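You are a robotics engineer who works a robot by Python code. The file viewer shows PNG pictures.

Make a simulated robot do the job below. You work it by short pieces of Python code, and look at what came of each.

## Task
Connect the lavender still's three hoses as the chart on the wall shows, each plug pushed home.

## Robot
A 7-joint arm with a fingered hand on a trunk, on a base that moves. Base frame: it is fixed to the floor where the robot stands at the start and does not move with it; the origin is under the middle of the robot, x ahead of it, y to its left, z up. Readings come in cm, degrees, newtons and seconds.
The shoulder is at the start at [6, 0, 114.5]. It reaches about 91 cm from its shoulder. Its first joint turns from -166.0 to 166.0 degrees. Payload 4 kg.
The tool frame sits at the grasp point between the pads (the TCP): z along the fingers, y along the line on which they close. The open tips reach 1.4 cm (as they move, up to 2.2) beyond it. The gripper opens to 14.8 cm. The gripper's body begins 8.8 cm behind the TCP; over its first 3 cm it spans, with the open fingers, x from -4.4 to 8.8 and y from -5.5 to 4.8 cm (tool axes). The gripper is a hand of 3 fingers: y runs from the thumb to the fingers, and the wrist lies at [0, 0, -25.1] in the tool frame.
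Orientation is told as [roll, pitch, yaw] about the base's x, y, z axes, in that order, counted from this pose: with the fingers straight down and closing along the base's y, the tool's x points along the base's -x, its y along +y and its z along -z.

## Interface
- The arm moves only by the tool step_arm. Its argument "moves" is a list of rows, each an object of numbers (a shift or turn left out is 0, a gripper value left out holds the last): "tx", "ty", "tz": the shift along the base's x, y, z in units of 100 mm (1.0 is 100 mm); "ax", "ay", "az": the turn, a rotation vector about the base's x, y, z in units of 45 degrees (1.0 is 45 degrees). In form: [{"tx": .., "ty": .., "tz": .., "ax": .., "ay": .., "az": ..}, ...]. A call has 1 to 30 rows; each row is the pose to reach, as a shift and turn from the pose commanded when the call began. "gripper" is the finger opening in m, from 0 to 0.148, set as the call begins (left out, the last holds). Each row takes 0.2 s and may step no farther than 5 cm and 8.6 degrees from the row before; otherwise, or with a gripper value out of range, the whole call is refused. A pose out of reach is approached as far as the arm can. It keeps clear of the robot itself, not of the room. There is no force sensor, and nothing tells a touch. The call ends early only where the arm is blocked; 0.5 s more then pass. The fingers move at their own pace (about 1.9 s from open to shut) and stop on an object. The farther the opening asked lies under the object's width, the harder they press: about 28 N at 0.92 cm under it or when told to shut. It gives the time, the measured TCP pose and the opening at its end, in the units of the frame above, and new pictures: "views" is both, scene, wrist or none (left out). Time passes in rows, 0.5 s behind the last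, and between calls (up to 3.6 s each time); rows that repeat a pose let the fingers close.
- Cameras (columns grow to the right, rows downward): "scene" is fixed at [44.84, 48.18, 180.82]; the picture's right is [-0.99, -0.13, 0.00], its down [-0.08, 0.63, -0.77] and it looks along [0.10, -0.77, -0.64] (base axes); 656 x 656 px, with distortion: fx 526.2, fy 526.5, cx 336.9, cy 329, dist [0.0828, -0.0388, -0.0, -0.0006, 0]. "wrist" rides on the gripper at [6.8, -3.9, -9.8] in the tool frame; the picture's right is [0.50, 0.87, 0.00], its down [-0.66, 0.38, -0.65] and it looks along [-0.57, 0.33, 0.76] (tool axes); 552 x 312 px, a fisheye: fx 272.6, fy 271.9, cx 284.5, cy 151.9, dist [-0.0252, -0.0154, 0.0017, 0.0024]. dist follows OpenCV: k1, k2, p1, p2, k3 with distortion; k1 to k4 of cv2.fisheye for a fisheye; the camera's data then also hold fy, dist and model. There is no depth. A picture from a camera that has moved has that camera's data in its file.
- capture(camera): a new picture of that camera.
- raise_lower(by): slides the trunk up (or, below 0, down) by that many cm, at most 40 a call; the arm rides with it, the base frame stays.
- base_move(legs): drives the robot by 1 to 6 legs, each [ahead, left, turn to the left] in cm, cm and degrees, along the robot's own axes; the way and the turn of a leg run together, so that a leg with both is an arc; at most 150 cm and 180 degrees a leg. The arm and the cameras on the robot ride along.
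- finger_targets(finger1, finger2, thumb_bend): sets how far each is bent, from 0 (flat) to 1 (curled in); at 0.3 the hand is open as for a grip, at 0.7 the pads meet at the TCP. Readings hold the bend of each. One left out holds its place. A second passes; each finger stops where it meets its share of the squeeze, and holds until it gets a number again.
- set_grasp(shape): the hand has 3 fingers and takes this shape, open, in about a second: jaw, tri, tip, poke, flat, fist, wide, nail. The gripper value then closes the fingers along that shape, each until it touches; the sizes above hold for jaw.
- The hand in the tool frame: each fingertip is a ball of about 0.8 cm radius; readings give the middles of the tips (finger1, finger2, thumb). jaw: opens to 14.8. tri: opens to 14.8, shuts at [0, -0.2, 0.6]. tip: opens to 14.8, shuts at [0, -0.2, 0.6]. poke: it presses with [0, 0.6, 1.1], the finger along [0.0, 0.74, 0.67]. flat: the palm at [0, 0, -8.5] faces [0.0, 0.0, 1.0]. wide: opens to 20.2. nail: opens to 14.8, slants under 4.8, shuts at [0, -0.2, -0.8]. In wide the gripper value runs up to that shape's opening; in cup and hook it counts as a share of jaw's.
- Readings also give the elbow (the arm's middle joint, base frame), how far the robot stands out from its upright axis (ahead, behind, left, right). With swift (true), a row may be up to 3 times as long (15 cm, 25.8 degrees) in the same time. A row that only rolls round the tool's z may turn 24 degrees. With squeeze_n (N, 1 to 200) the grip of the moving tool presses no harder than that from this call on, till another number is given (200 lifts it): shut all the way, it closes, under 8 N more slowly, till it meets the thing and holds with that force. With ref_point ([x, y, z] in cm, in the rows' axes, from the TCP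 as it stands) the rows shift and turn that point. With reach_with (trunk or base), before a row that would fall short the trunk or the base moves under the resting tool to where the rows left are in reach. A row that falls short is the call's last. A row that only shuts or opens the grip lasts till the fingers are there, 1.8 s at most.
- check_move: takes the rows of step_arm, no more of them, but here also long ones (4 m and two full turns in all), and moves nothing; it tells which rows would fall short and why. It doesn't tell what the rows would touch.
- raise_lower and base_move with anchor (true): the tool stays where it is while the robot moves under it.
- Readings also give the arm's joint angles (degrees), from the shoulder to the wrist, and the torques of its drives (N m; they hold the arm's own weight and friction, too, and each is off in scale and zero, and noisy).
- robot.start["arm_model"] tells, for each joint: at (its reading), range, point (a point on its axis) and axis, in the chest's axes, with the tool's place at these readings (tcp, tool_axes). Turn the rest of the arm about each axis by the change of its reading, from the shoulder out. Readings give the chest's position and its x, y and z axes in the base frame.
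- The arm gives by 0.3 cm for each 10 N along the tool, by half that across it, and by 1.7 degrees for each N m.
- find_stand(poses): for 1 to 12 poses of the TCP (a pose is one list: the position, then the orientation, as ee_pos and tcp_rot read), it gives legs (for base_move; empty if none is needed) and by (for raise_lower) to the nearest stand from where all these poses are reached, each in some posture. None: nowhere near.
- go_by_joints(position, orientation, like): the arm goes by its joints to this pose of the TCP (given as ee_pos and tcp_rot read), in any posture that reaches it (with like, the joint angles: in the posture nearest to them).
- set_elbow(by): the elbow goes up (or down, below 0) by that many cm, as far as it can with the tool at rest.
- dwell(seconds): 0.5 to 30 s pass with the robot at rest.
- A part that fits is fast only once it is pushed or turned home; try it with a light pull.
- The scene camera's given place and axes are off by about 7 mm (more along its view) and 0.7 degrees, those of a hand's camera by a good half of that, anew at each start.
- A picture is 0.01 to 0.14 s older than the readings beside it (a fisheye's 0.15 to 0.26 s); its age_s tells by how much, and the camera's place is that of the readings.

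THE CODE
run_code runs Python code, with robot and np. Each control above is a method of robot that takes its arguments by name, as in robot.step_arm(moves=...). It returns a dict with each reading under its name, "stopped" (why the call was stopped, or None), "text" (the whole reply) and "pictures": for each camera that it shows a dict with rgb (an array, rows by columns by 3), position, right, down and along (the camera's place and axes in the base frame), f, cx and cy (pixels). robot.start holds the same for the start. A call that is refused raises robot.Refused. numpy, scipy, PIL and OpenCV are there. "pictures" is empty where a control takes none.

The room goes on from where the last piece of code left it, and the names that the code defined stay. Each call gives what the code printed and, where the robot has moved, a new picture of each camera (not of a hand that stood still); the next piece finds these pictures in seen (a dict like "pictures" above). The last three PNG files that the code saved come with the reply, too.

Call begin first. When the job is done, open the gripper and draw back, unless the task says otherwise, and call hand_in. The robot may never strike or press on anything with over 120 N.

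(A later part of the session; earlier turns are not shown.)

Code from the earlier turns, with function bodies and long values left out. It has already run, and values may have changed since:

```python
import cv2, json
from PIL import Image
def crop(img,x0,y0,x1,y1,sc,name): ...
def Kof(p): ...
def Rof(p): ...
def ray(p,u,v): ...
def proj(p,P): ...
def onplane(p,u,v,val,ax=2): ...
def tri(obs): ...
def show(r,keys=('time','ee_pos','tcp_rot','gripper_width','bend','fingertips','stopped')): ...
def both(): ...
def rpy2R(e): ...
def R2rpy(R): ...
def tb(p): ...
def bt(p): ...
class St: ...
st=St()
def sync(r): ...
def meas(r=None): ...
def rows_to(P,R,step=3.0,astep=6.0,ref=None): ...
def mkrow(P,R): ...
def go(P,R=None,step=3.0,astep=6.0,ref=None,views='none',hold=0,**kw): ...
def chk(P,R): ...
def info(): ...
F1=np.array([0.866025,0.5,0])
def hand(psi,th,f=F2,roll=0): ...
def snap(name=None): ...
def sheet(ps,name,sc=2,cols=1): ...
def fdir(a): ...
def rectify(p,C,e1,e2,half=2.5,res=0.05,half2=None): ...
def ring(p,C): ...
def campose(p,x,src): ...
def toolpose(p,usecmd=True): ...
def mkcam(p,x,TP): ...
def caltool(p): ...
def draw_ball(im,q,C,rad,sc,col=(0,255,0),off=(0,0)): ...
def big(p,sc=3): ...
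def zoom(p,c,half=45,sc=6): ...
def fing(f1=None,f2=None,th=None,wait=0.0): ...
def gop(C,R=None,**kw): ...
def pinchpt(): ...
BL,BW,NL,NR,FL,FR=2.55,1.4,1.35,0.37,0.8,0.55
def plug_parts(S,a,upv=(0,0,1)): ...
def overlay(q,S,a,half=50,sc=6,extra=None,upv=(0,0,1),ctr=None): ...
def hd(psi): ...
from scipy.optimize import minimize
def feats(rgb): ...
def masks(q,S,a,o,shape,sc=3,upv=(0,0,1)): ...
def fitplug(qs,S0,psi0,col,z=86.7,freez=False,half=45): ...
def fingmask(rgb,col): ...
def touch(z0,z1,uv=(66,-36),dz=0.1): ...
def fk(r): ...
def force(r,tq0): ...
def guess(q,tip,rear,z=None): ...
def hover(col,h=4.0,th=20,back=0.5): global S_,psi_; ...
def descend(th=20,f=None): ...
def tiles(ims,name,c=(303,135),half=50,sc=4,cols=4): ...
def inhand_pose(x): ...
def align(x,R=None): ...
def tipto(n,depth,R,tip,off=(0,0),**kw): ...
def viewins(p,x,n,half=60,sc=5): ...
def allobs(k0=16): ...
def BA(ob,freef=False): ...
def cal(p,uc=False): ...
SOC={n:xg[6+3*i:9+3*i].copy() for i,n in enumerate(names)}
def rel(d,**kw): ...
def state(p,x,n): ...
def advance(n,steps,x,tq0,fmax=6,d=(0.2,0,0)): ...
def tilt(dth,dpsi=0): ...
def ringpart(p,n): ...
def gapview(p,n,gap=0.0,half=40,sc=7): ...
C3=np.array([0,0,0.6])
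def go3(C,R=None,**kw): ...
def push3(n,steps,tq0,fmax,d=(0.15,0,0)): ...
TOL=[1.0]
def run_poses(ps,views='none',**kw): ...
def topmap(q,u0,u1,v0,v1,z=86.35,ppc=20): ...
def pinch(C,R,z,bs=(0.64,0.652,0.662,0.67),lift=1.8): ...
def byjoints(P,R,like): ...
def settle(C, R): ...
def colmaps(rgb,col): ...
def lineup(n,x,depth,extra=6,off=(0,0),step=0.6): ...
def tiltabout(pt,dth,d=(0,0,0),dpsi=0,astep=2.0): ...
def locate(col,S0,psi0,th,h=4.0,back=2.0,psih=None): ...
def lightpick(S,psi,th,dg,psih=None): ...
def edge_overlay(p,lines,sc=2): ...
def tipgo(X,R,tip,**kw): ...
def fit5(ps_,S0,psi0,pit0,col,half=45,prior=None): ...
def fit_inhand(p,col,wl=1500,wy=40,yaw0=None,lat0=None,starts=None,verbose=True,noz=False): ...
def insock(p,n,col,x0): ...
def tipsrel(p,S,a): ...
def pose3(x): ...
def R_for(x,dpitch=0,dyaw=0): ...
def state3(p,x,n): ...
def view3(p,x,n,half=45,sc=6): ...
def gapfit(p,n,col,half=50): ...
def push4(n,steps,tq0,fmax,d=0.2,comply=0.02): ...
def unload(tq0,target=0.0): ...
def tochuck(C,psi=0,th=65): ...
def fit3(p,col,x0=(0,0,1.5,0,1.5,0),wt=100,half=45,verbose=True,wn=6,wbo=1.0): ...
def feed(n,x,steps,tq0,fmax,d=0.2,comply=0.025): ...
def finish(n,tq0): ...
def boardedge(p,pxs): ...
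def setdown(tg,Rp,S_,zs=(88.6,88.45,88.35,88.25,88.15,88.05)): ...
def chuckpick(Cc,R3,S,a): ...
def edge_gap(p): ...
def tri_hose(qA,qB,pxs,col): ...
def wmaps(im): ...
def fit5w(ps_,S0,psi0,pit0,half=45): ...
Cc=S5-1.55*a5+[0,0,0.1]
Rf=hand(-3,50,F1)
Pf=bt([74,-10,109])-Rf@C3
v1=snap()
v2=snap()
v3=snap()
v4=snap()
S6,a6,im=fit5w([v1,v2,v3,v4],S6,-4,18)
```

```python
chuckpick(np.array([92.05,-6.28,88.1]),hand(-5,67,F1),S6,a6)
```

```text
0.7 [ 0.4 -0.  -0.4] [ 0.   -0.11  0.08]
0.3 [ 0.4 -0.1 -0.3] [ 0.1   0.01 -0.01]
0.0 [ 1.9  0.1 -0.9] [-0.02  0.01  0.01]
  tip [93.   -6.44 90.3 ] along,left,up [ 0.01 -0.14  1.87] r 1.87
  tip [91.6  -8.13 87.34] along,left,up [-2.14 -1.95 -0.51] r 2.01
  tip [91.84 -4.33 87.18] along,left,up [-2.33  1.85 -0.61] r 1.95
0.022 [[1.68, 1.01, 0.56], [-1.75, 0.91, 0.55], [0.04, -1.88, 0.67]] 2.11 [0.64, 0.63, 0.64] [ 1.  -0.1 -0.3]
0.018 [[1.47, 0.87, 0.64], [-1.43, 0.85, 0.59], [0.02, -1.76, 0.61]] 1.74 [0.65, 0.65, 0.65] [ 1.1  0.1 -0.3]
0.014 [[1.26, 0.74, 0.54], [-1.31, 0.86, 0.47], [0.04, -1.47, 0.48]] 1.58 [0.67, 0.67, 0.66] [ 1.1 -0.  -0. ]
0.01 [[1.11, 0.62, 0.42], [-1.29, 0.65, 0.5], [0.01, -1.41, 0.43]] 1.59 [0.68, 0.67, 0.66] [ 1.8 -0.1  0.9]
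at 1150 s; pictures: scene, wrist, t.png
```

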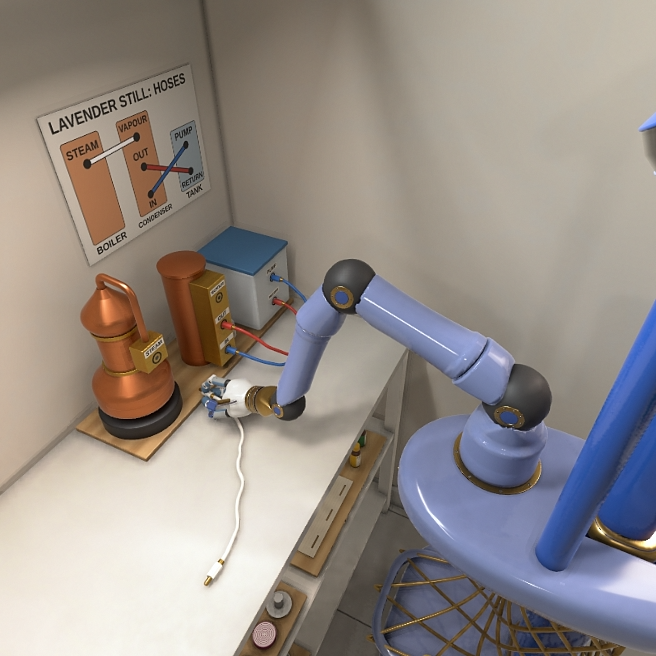

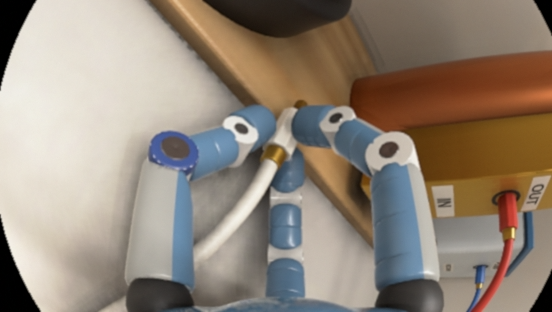

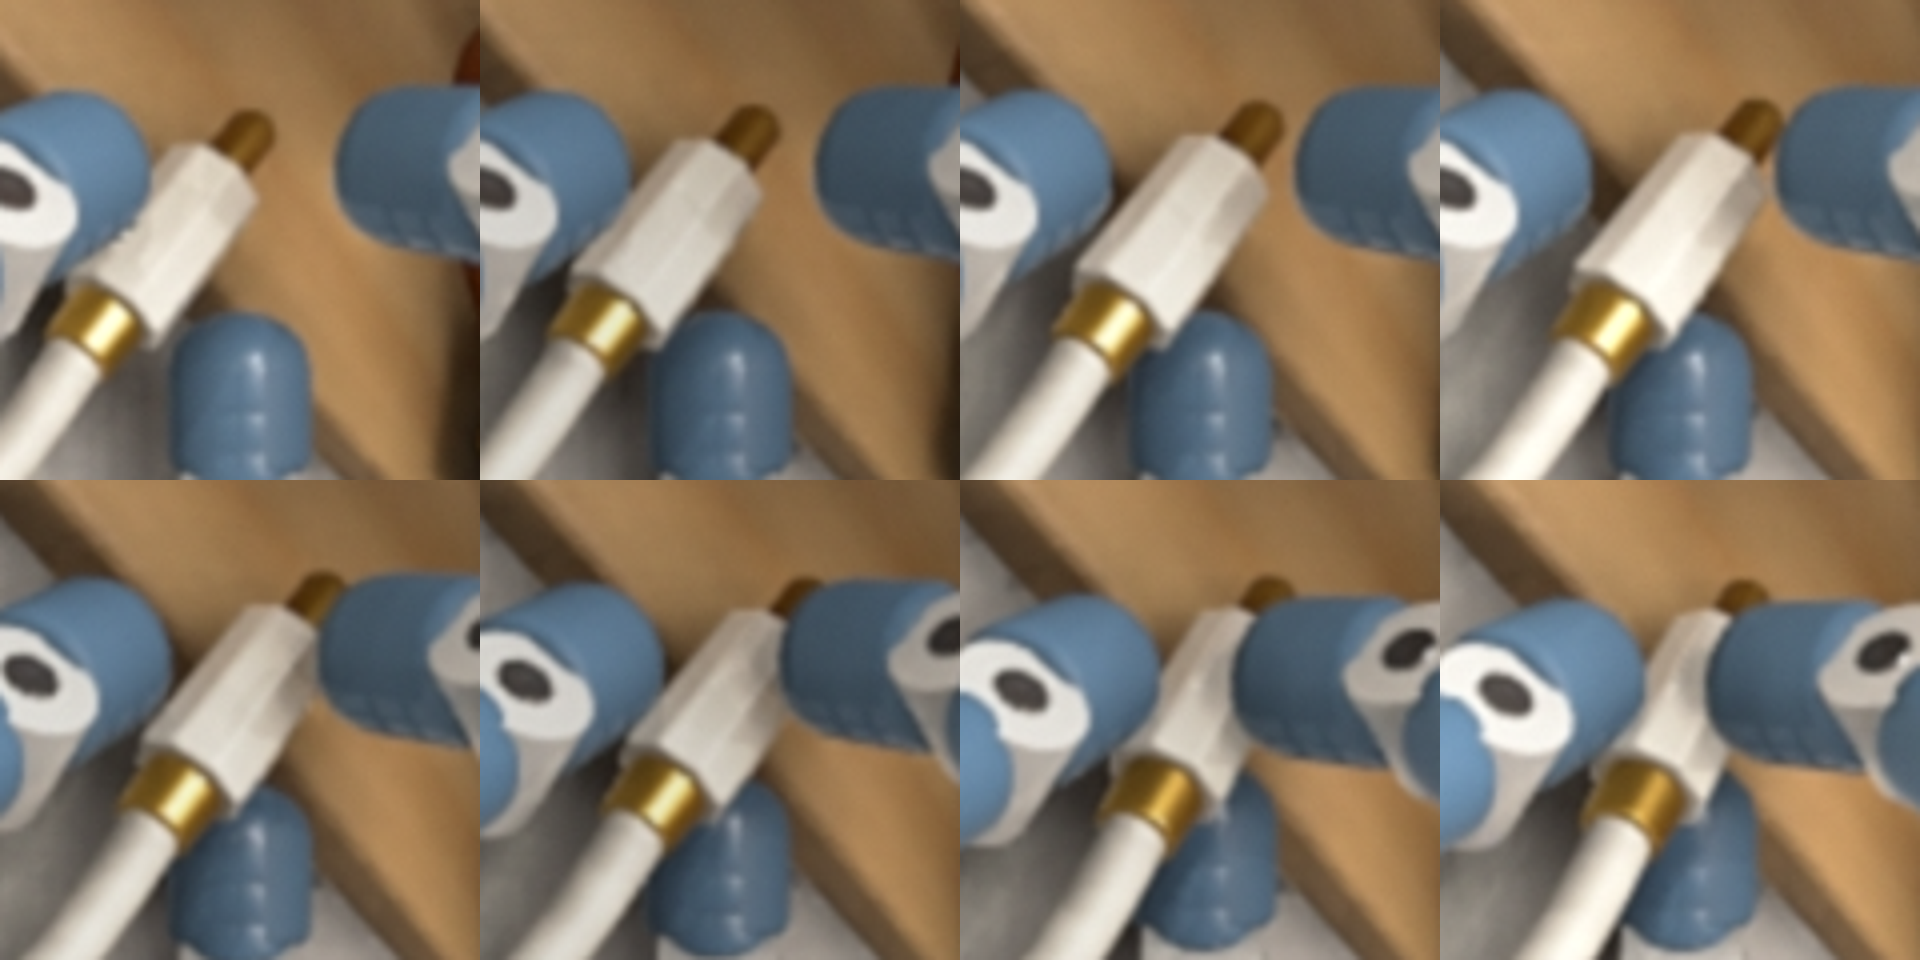

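```python
rel([-0.3,0,0.5],step=0.3,hold=1); go(st.P,hold=3,gripper=0.0)
go3([90,-6.3,90.5],step=0.7,hold=2); pw=snap()
go3([83,-6,92],hand(-5,64,F1),step=1.0,hold=2); pg=snap(); print(st.r['fingertips'])
def fit3w(ps_,x0=(0,-0.3,1.9,0,2.0,0),wt=100,half=45):
    dat=[]; c=np.array([282,137]); o=c-half; Y,X=np.mgrid[:2*half,:2*half]
    for p,wood in ps_:
        q=caltool(p); im=p['rgb'][o[1]:o[1]+2*half,o[0]:o[0]+2*half]
        br,wh=wmaps(im); w=1-cv2.dilate(fingmask(im,'white').astype(np.uint8),np.ones((3,3),np.uint8)).astype(np.float32)
        if not wood: br=np.maximum(br,colmaps(im,'white')[0])
        S,a,upv=pose3(x0); f=proj(q,S-(BL+0.4)*a)-o; d=proj(q,S)-o-f; d/=np.linalg.norm(d); s=(X-f[0])*d[0]+(Y-f[1])*d[1]; t=proj(q,S+NL*0.8*a)-o
        wb=w*((np.hypot(X-f[0],Y-f[1])<20)*np.where((s<2)&(wh>0.5),0.1,1)+(2 if wood else 6)*(np.hypot(X-t[0],Y-t[1])<14))
        dat.append((q,br,wh,w,wb,(s>15)&wood&(np.hypot(X-t[0],Y-t[1])<22)))
    tp=ps_[-1][0]['tips']
    def rad(S,a): dd=tp-S; return np.linalg.norm(dd-np.outer(dd@a,a),axis=1)
    def cost(x):
        S,a,upv=pose3(x); m1,m2=masks(dat[0][0],S,a,o,(2*half,2*half),upv=upv); e=0
        for q,br,wh,w,wb,wd in dat:
            r_=m2-wh; e+=(wb*(m1-br)**2).sum()+0.7*(w*np.where(wd|(r_>0),r_,0)**2).sum()
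        r=rad(S,a); return e+wt*((r-r.mean())**2).sum()
    best=None
    for ro in (0,0.5,1.0):
        x=np.array(x0,float); x[5]=ro
        for it in range(3):
            so=minimize(cost,x,method='Nelder-Mead',options=dict(initial_simplex=np.vstack([x,x+(0.25,-0.15,0.08)[it]*np.eye(6)]),xatol=0.005,fatol=0.03,maxfev=500)); x=so.x
        if best is None or so.fun<best.fun: best=so
    S,a,upv=pose3(best.x); print('fit3w',best.x*[1,1,1,10,10,30],'tip',S+NL*a,'r',rad(S,a),'along',(tp-S)@a,'cost',round(best.fun))
    return best.x,np.hstack([overlay(d_[0],S,a,45,7,upv=upv,ctr=c) for d_ in dat])
x3,im=fit3w([(pw,True),(pg,False)]); Image.fromarray(im).save('f.png')
```

```text
[[1.0, 0.6, 0.41], [-1.19, 0.74, 0.39], [0.01, -1.41, 0.43]]
fit3w [-0.09 -0.31  1.95 -1.63 22.68 14.5 ] tip [0.75 0.64 3.4 ] r [1.34 1.2  1.37] along [-1.33 -2.02 -2.07] cost 212
at 1155 s; pictures: scene, wrist, f.png
```

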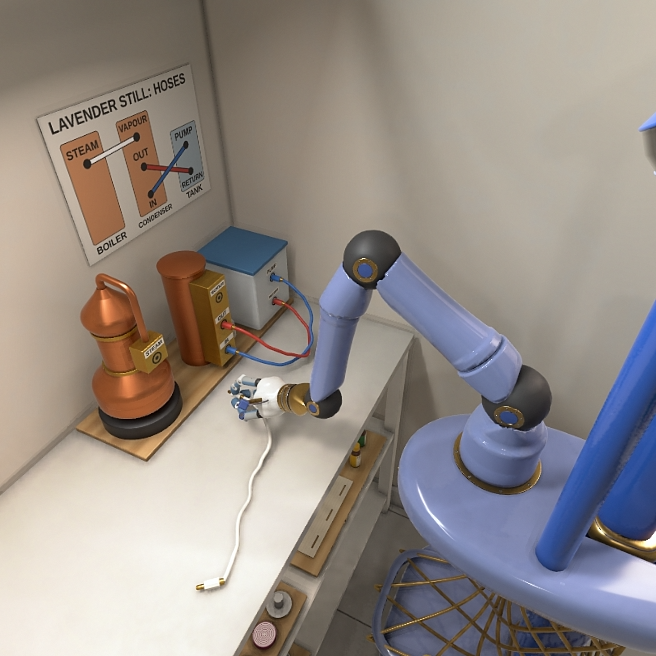

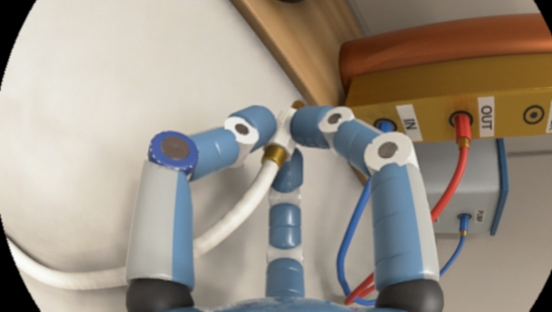

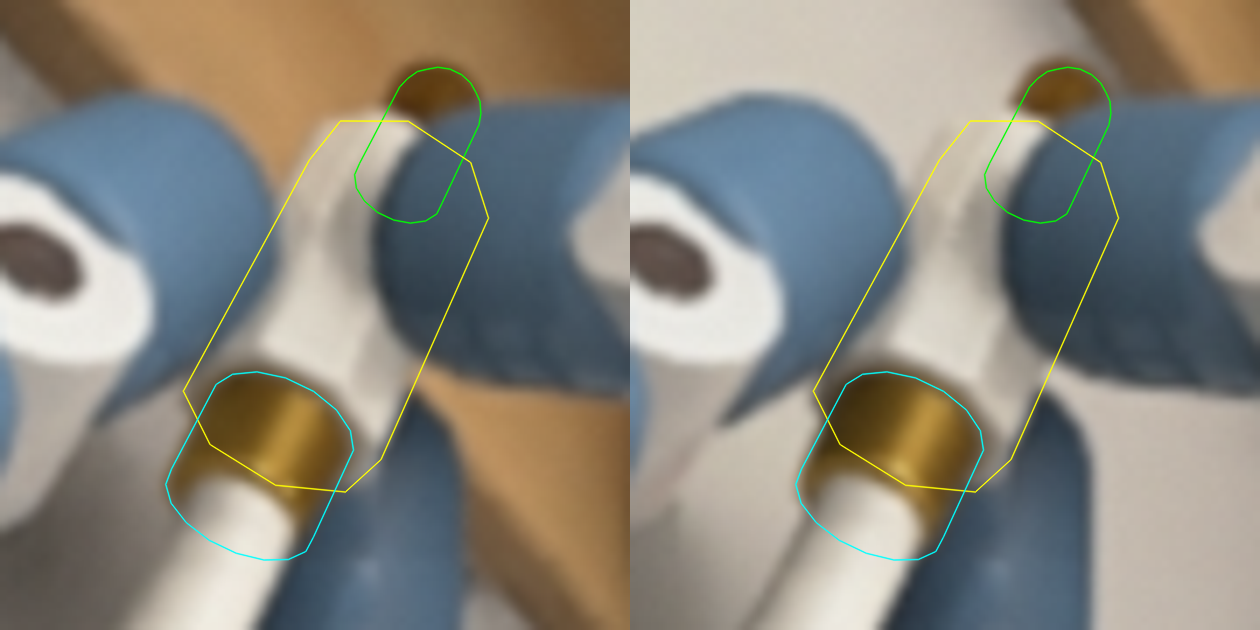

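```python
Ri,tip=R_for(x3)
go3([84,-7,100],hand(-3,66,F1),step=1.5); go3([85,-10,108.5],step=1.5)
tipto('VAP',-4,Ri,tip,step=1.5,astep=3)
tipto('VAP',-2.5,Ri,tip,step=1.0,hold=1); p1=snap()
tipto('VAP',-1.0,Ri,tip,step=0.5,hold=2); p2=snap(); info()
for p in (p1,p2):
    X,_=ringpart(p,'VAP'); print('ring',X-SOC['VAP'],state3(p,x3,'VAP'))
Image.fromarray(np.hstack([view3(p1,x3,'VAP'),view3(p2,x3,'VAP')])).save('f.png')
```

```text
t 1163.4 tcp(uvz) [ 89.52 -17.95 108.99] err [ 0.19 -0.08  0.06] aerr [-0.21 -0.09  0.05] 
 q [25.6, 29.1, 15.7, 115.9, -17.9, -30.9, 63.2] elbow [ 44.14 -17.52 142.31] 
 tips [[1.09, 0.6, 0.37], [-1.22, 0.65, 0.4], [-0.03, -1.38, 0.51]] [0.69, 0.68, 0.66] tq [1.26, -13.56, 1.58, -6.04, -0.07, -0.98, -0.03]
ring [ 0.   -0.01  0.04] (array([-2.42, -0.02,  0.23]), array([0.01, 0.11]))
ring [0.   0.01 0.16] (array([-0.86, -0.1 ,  0.24]), array([0.08, 0.11]))
at 1164 s; pictures: scene, wrist, f.png
```

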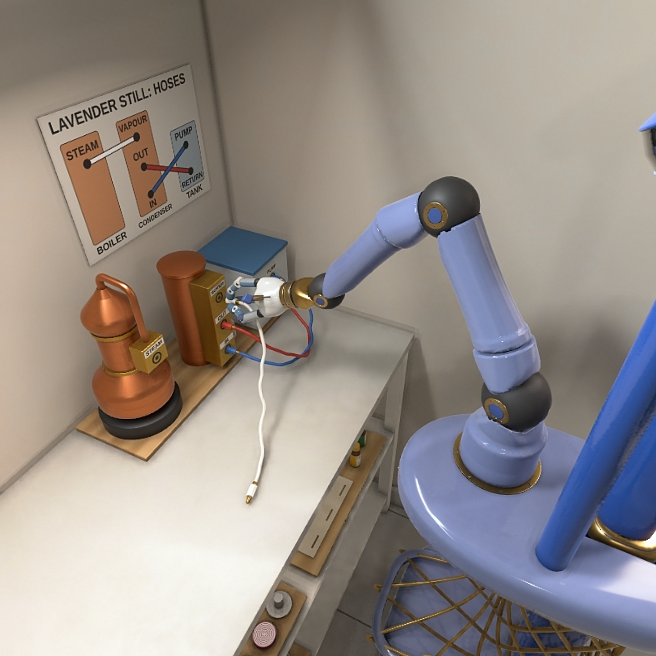

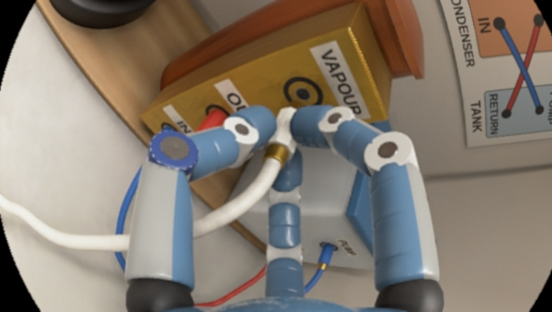

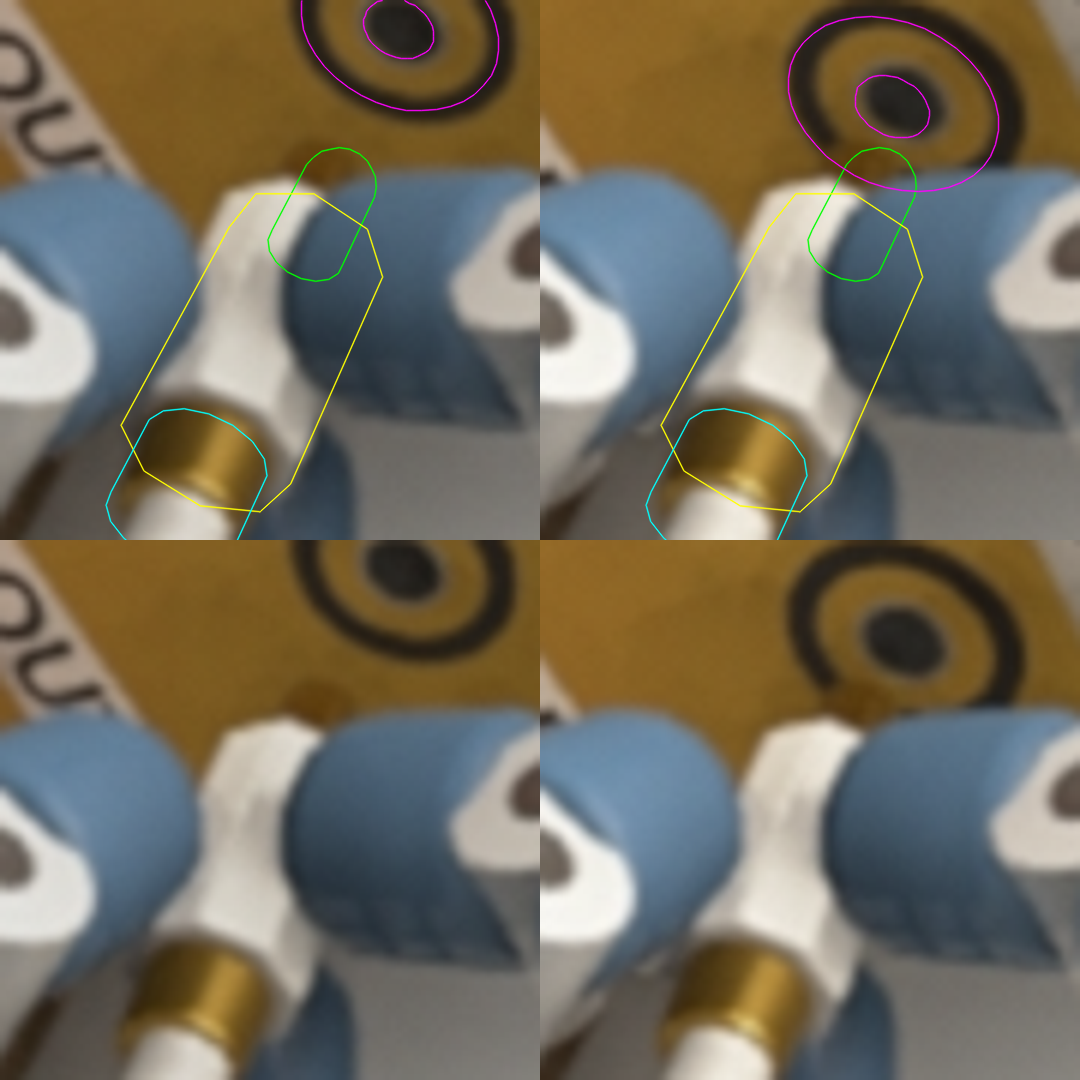

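```python
_wm=wmaps
def wmaps_y(im):
    br,wh=_wm(im); f=im.astype(np.float32)+5; s=f.sum(2); rg=(f[...,0]-f[...,1])/s
    top=np.zeros(br.shape,bool); top[:32]=True
    ref=np.median(rg[2:8,30:45]); nz=1/(1+np.exp(-np.clip((rg-ref-0.022)/0.006,-30,30)))
    return np.where(top,nz*br,br),wh
wmaps=wmaps_y
x3,im=fit3w([(p1,True)],x3); Image.fromarray(im).save('g.png')
wmaps=_wm
Ri,tip=R_for(x3)
tipto('VAP',-2.0,Ri,tip,step=0.5,astep=2,hold=2); p1=snap()
tipto('VAP',-1.0,Ri,tip,step=0.5,hold=2); p2=snap()
for p in (p1,p2):
    X,_=ringpart(p,'VAP'); print('ring',X-SOC['VAP'],state3(p,x3,'VAP'))
Image.fromarray(np.hstack([view3(p1,x3,'VAP'),view3(p2,x3,'VAP')])).save('f.png')
```

```text
fit3w [-0.07 -0.31  2.04 -0.18 19.2  16.81] tip [0.66 0.47 3.55] r [1.46 1.18 1.33] along [-1.51 -2.13 -2.02] cost 128
ring [0.   0.05 0.16] (array([-1.91, -0.12,  0.17]), array([-0.06, -0.08]))
ring [0.   0.07 0.14] (array([-0.83, -0.09,  0.22]), array([-0.06, -0.09]))
at 1167 s; pictures: scene, wrist, g.png, f.png
```

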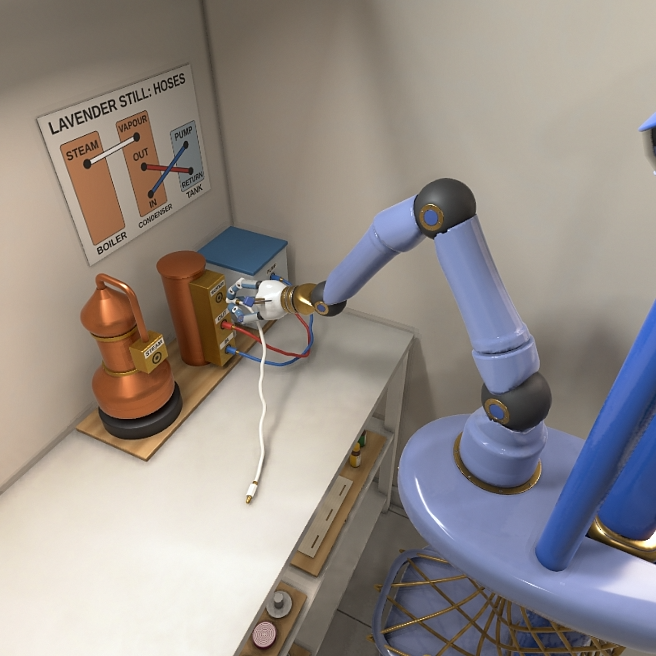

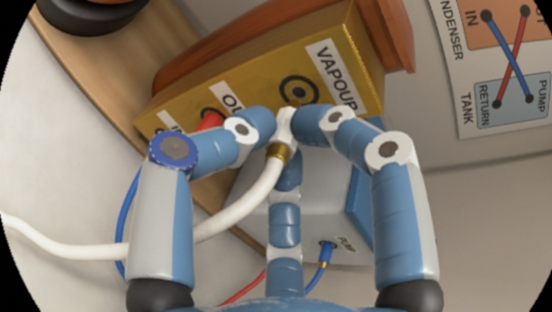

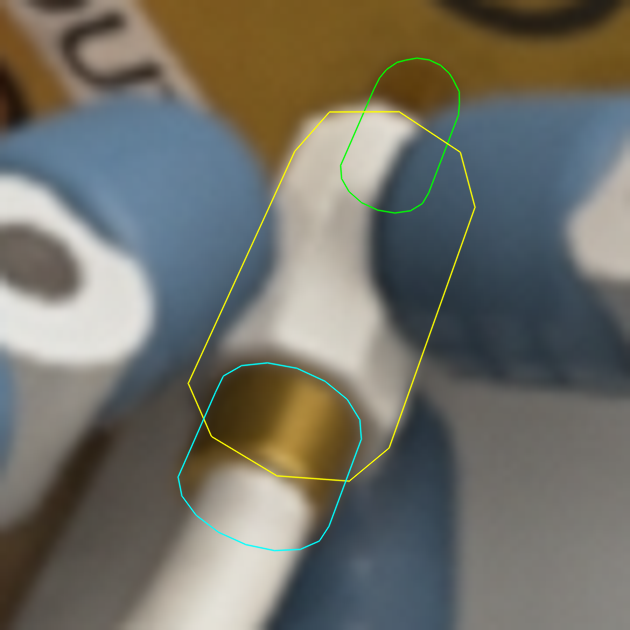

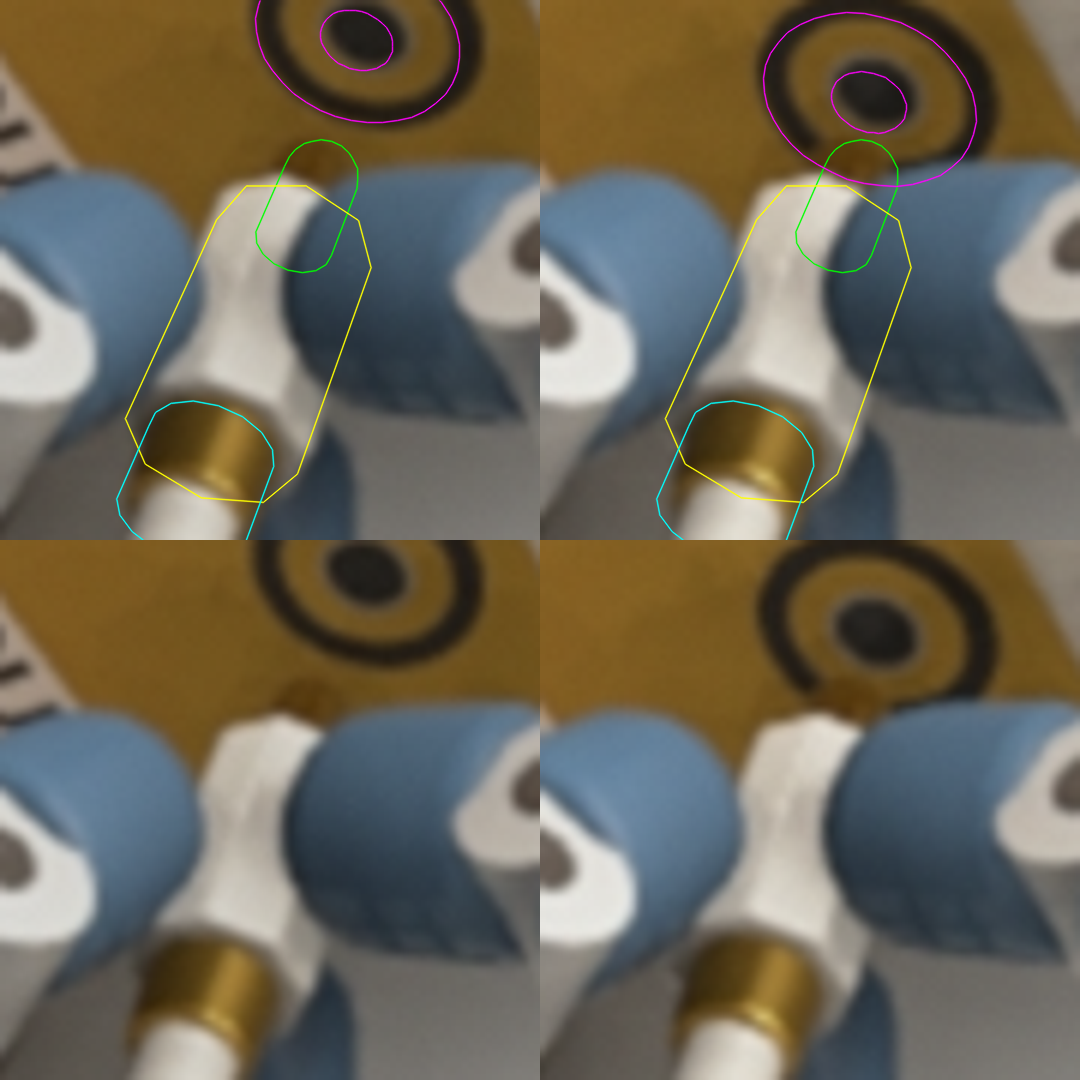

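```python
x3[4]=1.75; x3[1]=-0.33
Ri,tip=R_for(x3)
tipto('VAP',-0.75,Ri,tip,off=(0.03,-0.03),step=0.3,astep=2,hold=1); tq=[st.r['joint torques']]
rel([0.2,0,0],hold=1); tq.append(st.r['joint torques']); tq0=np.mean(tq,0)
TOL[0]=2.0
ims=feed('VAP',x3,5,tq0,6)
tiles(ims,'t.png',c=(290,120),half=40,sc=5,cols=5)
```

```text
0 tip [-0.26 -0.03  0.11] F [ 1.3 -0.  -0.7] err [-0.03 -0.1   0.  ] [-0.01 -0.1   0.45] 1.62
1 tip [-0.09  0.    0.19] F [ 0.1  0.1 -0.1] err [ 0.05 -0.01  0.09] [-0.01 -0.1   0.45] 1.62
2 tip [ 0.11 -0.03  0.14] F [ 0.2 -0.1 -0.1] err [ 0.02 -0.09 -0.05] [-0.01 -0.1   0.45] 1.62
3 tip [ 0.32 -0.1   0.23] F [ 0.7 -0.1 -0.3] err [ 0.03 -0.09  0.13] [-0.01 -0.1   0.45] 1.62
4 tip [ 0.42 -0.06  0.17] F [-0.2 -0.   0.3] err [-0.15 -0.09  0.03] [-0.04 -0.1   0.43] 1.65
at 1174 s; pictures: scene, wrist, t.png
```

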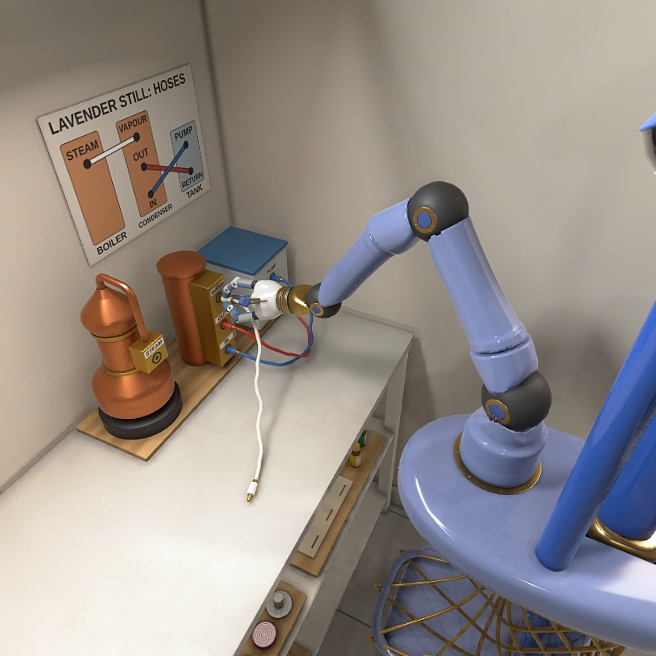

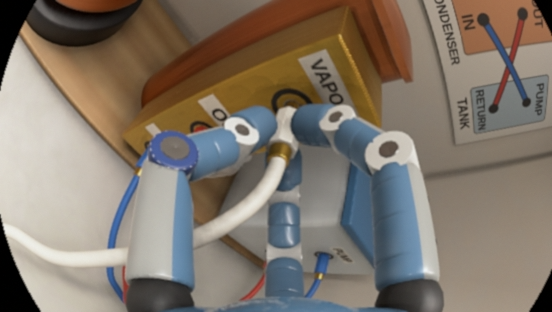

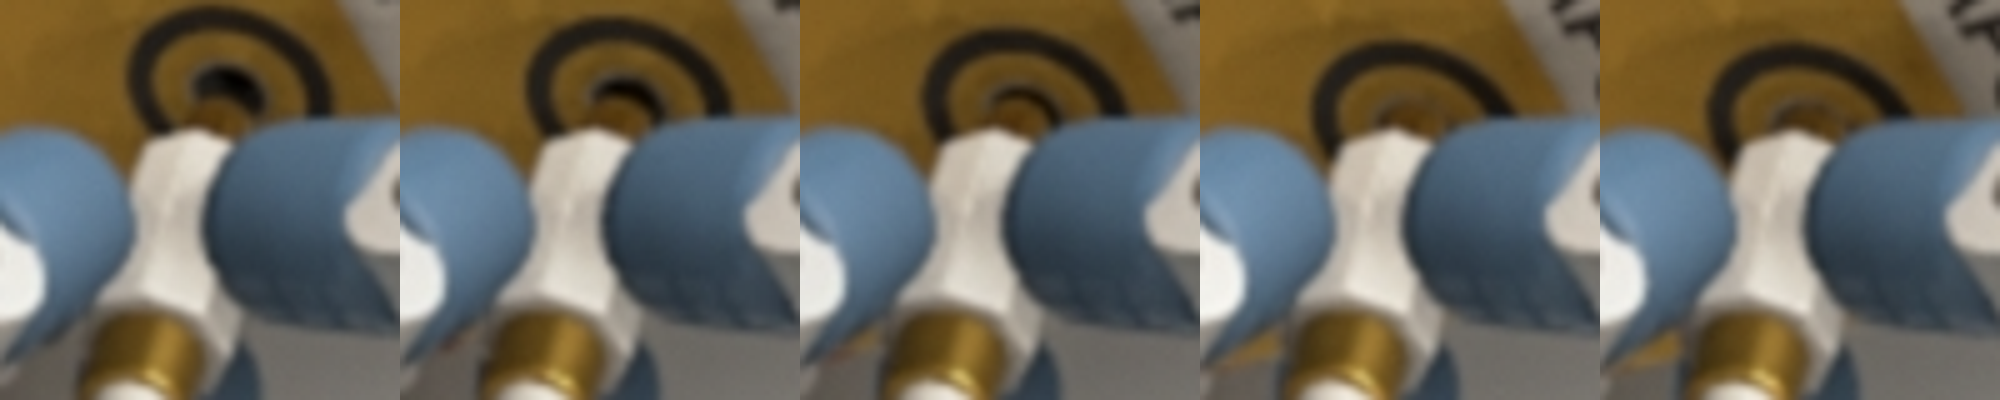

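```python
ims=push4('VAP',14,tq0,27)
tiles(ims,'t.png',c=(290,120),half=40,sc=4,cols=6)
```

```text
0 tips-soc [-2.66  0.13  0.47] F [-3.8 -0.2  1. ] err [-0.16 -0.03  0.09] 1.65 [7.55, 22.38, 14.82]
1 tips-soc [-2.6   0.17  0.47] F [-6.2 -0.5  0.8] err [-0.31 -0.01  0.08] 1.67 [8.17, 22.83, 14.65]
2 tips-soc [-2.5   0.13  0.39] F [-9.  -0.1  0.2] err [-0.42 -0.05  0.05] 1.67 [8.92, 23.02, 14.1]
3 tips-soc [-2.42  0.07  0.4 ] F [-12.3  -0.4   0.4] err [-0.47  0.   -0.05] 1.71 [9.24, 23.25, 14.0]
4 tips-soc [-2.22  0.11  0.42] F [-11.3  -0.6  -1.1] err [-0.47 -0.03  0.05] 1.71 [12.02, 23.67, 11.65]
5 tips-soc [-2.28  0.14  0.43] F [-14.5  -0.   -1.8] err [-0.64 -0.03  0.04] 1.72 [12.18, 23.66, 11.49]
6 tips-soc [-2.25  0.18  0.4 ] F [-19.9   0.2  -0.7] err [-0.82  0.07  0.03] 1.73 [12.19, 23.73, 11.53]
7 tips-soc [-2.22  0.15  0.36] F [-21.2   0.1  -1.2] err [-0.98  0.08  0.05] 1.74 [13.02, 24.15, 11.14]
8 tips-soc [-2.25  0.07  0.4 ] F [-25.4   0.   -1.1] err [-1.28 -0.08  0.16] 1.78 [13.24, 24.6, 11.36]
9 tips-soc [-2.25  0.1   0.42] F [-31.1   0.9   1. ] err [-1.44 -0.08  0.18] 1.8 [14.1, 24.8, 10.71]
at 1182 s; pictures: scene, wrist, t.png
```

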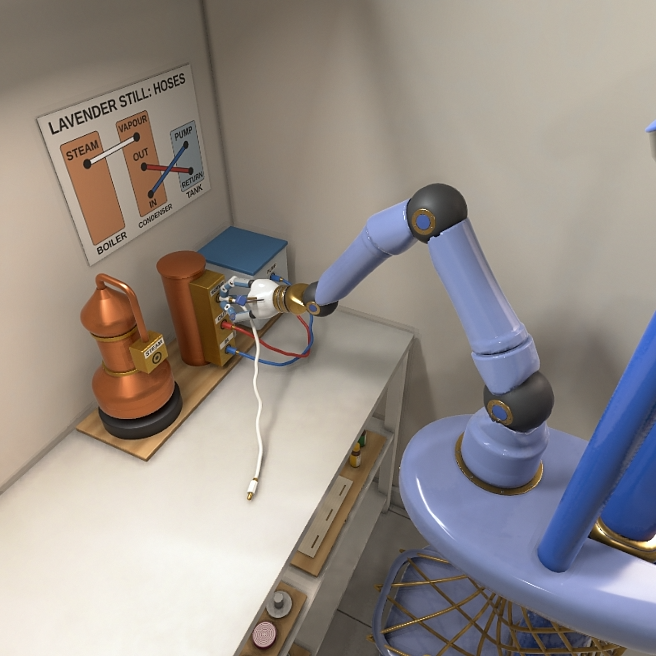

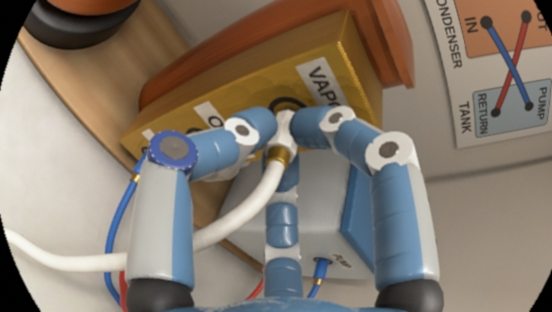

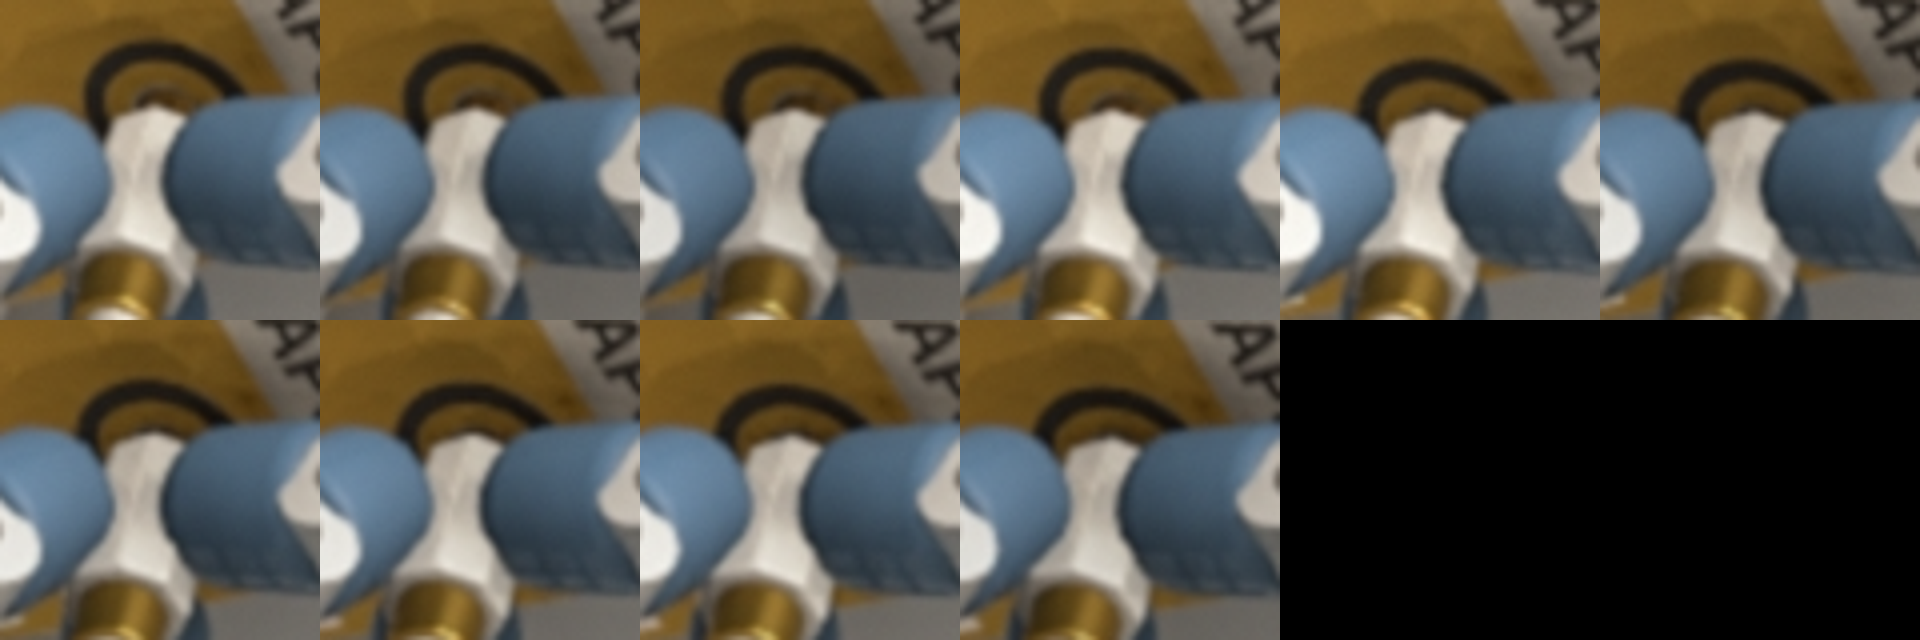

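```python
unload(tq0,-8); F0=force(st.r,tq0)
Pm,Rm=meas(); pt=Rm.T@(bt(SOC['VAP']+[0.3,0,0.2])-Pm); print(pt)
ims=[snap()]
for k in range(3):
    tiltabout(pt,1.7,dpsi=-0.8,astep=1.0); p=snap(); ims.append(p); print(force(st.r,tq0).round(1),edge_gap(p),st.r['fingertips'])
ims+=push4('VAP',8,tq0,24)
tiles(ims,'t.png',c=(286,130),half=45,sc=4,cols=5)
```

```text
unloaded [-6.5 -0.3 -1. ]
[0.45 0.39 2.91]
[-8.6 -0.5  1.5] (12.97, 23.73, 10.76) [[0.94, 0.58, 0.31], [-1.08, 0.39, 0.29], [-0.06, -1.26, 0.34]]
[-6.4  0.2  0.6] (12.88, 23.57, 10.69) [[0.94, 0.58, 0.31], [-1.08, 0.39, 0.29], [-0.06, -1.26, 0.34]]
[-5.9 -0.2  1. ] (13.02, 23.55, 10.53) [[0.94, 0.58, 0.31], [-1.08, 0.39, 0.29], [-0.06, -1.26, 0.34]]
0 tips-soc [-2.32  0.08  0.19] F [-9.1  0.1 -0.1] err [-0.56 -0.17  0.05] 1.77 [13.1, 23.66, 10.55]
1 tips-soc [-2.29  0.12  0.15] F [-12.    0.4  -0.9] err [-0.71 -0.17  0.07] 1.77 [13.75, 24.01, 10.25]
2 tips-soc [-2.26  0.12  0.12] F [-14.1  -0.1   0.3] err [-0.88 -0.19  0.06] 1.77 [13.97, 24.0, 10.03]
3 tips-soc [-2.1   0.11  0.15] F [-17.5  -0.3   1. ] err [-0.91 -0.13  0.13] 1.76 [14.64, 24.07, 9.43]
4 tips-soc [-2.07  0.23  0.26] F [-23.3   0.3   0.6] err [-1.09 -0.01  0.17] 1.77 [15.2, 24.29, 9.09]
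5 tips-soc [-1.92  0.15  0.12] F [-23.4  -0.1  -0.4] err [-1.05 -0.15  0.02] 1.77 [15.79, 24.27, 8.47]
6 tips-soc [-1.53  0.11  0.22] F [-19.6  -1.   -0.8] err [-0.94 -0.13  0.09] 1.77 [20.54, 24.75, 4.21]
7 tips-soc [-1.52  0.08  0.18] F [-22.4  -0.8  -0.9] err [-1.13 -0.11  0.11] 1.82 [20.85, 24.67, 3.82]
at 1190 s; pictures: scene, wrist, t.png
```

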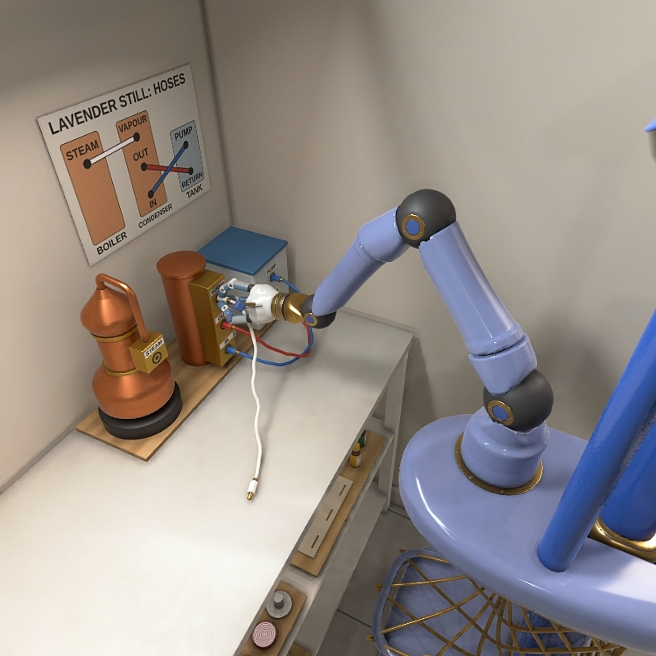

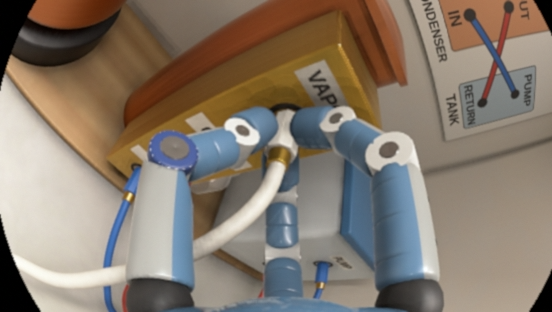

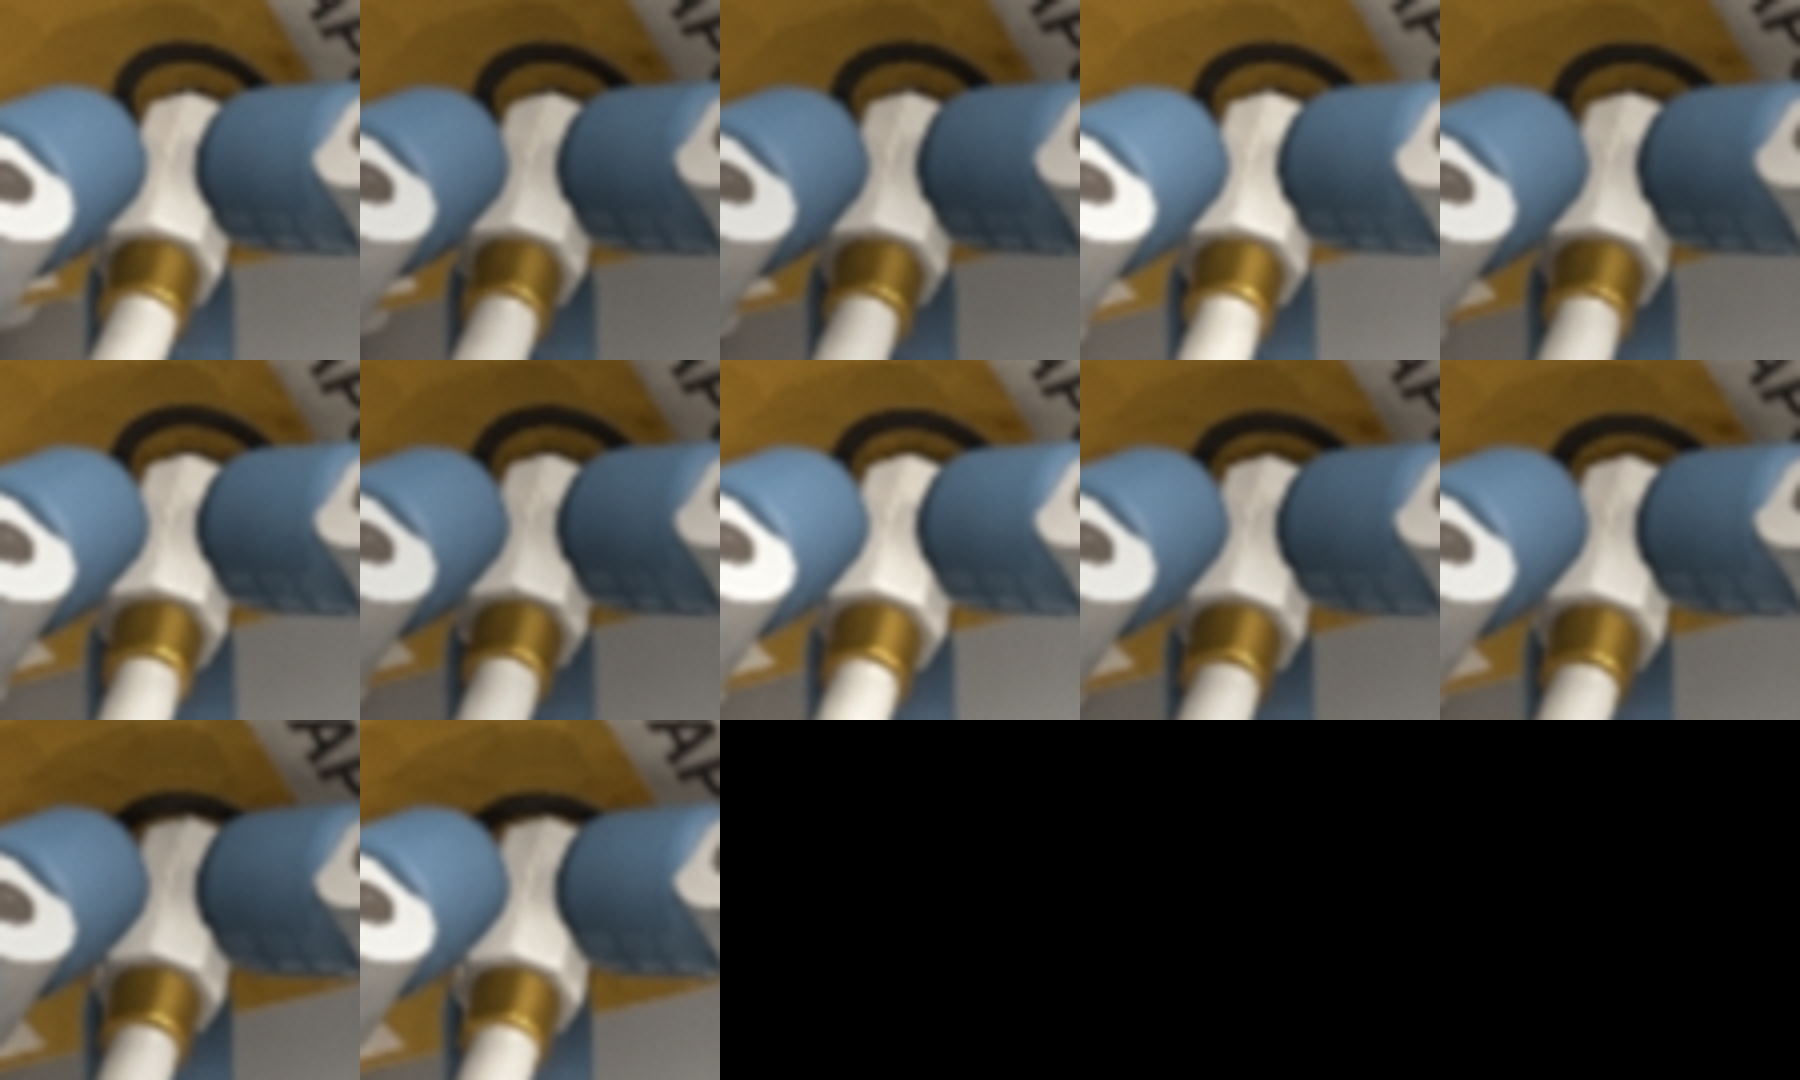

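```python
ims=push4('VAP',3,tq0,29)
finish('VAP',tq0)
rel([-2.5,0,0.6],step=1); rel([-3,0,5],step=1.5)
go3([76,-14,116],hand(0,45,F1),step=2.5,hold=2); info()
r=robot.capture(camera='scene'); crop(r['pictures']['scene']['rgb'],100,220,400,580,3,'s.png')
```

```text
0 tips-soc [-1.49  0.06  0.18] F [-26.8   0.2   0. ] err [-1.3  -0.12  0.13] 1.84 [20.9, 24.75, 3.85]
1 tips-soc [-1.52  0.12  0.22] F [-32.    0.1   0.2] err [-1.58 -0.01  0.21] 1.85 [21.04, 24.98, 3.94]
unloaded [-1.9 -1.7  0.3]
(19.3, 23.51, 4.21)
unloaded [ 4.8 -1.1  1.6]
(18.29, 22.72, 4.42)
unloaded [-13.9  -0.8  -0.2]
unloaded [-3.5 -1.2  0.1]
(19.11, 23.45, 4.34)
(19.39, 23.98, 4.59)
t 1206.7 tcp(uvz) [ 75.59 -14.01 116.45] err [ 0.01 -0.01  0.03] aerr [ 0.   -0.05 -0.  ] 
 q [105.2, 8.5, 102.3, 124.0, -17.9, 13.4, 69.7] elbow [ 28.2  -14.9  148.38] 
 tips [[2.45, 1.39, 0.53], [-2.43, 1.4, 0.6], [-0.02, -2.79, 0.62]] [0.59, 0.6, 0.59] tq [1.04, 0.39, 1.37, -6.83, -0.14, -0.85, -0.05]
at 1207 s; pictures: scene, wrist, t.png, s.png
```

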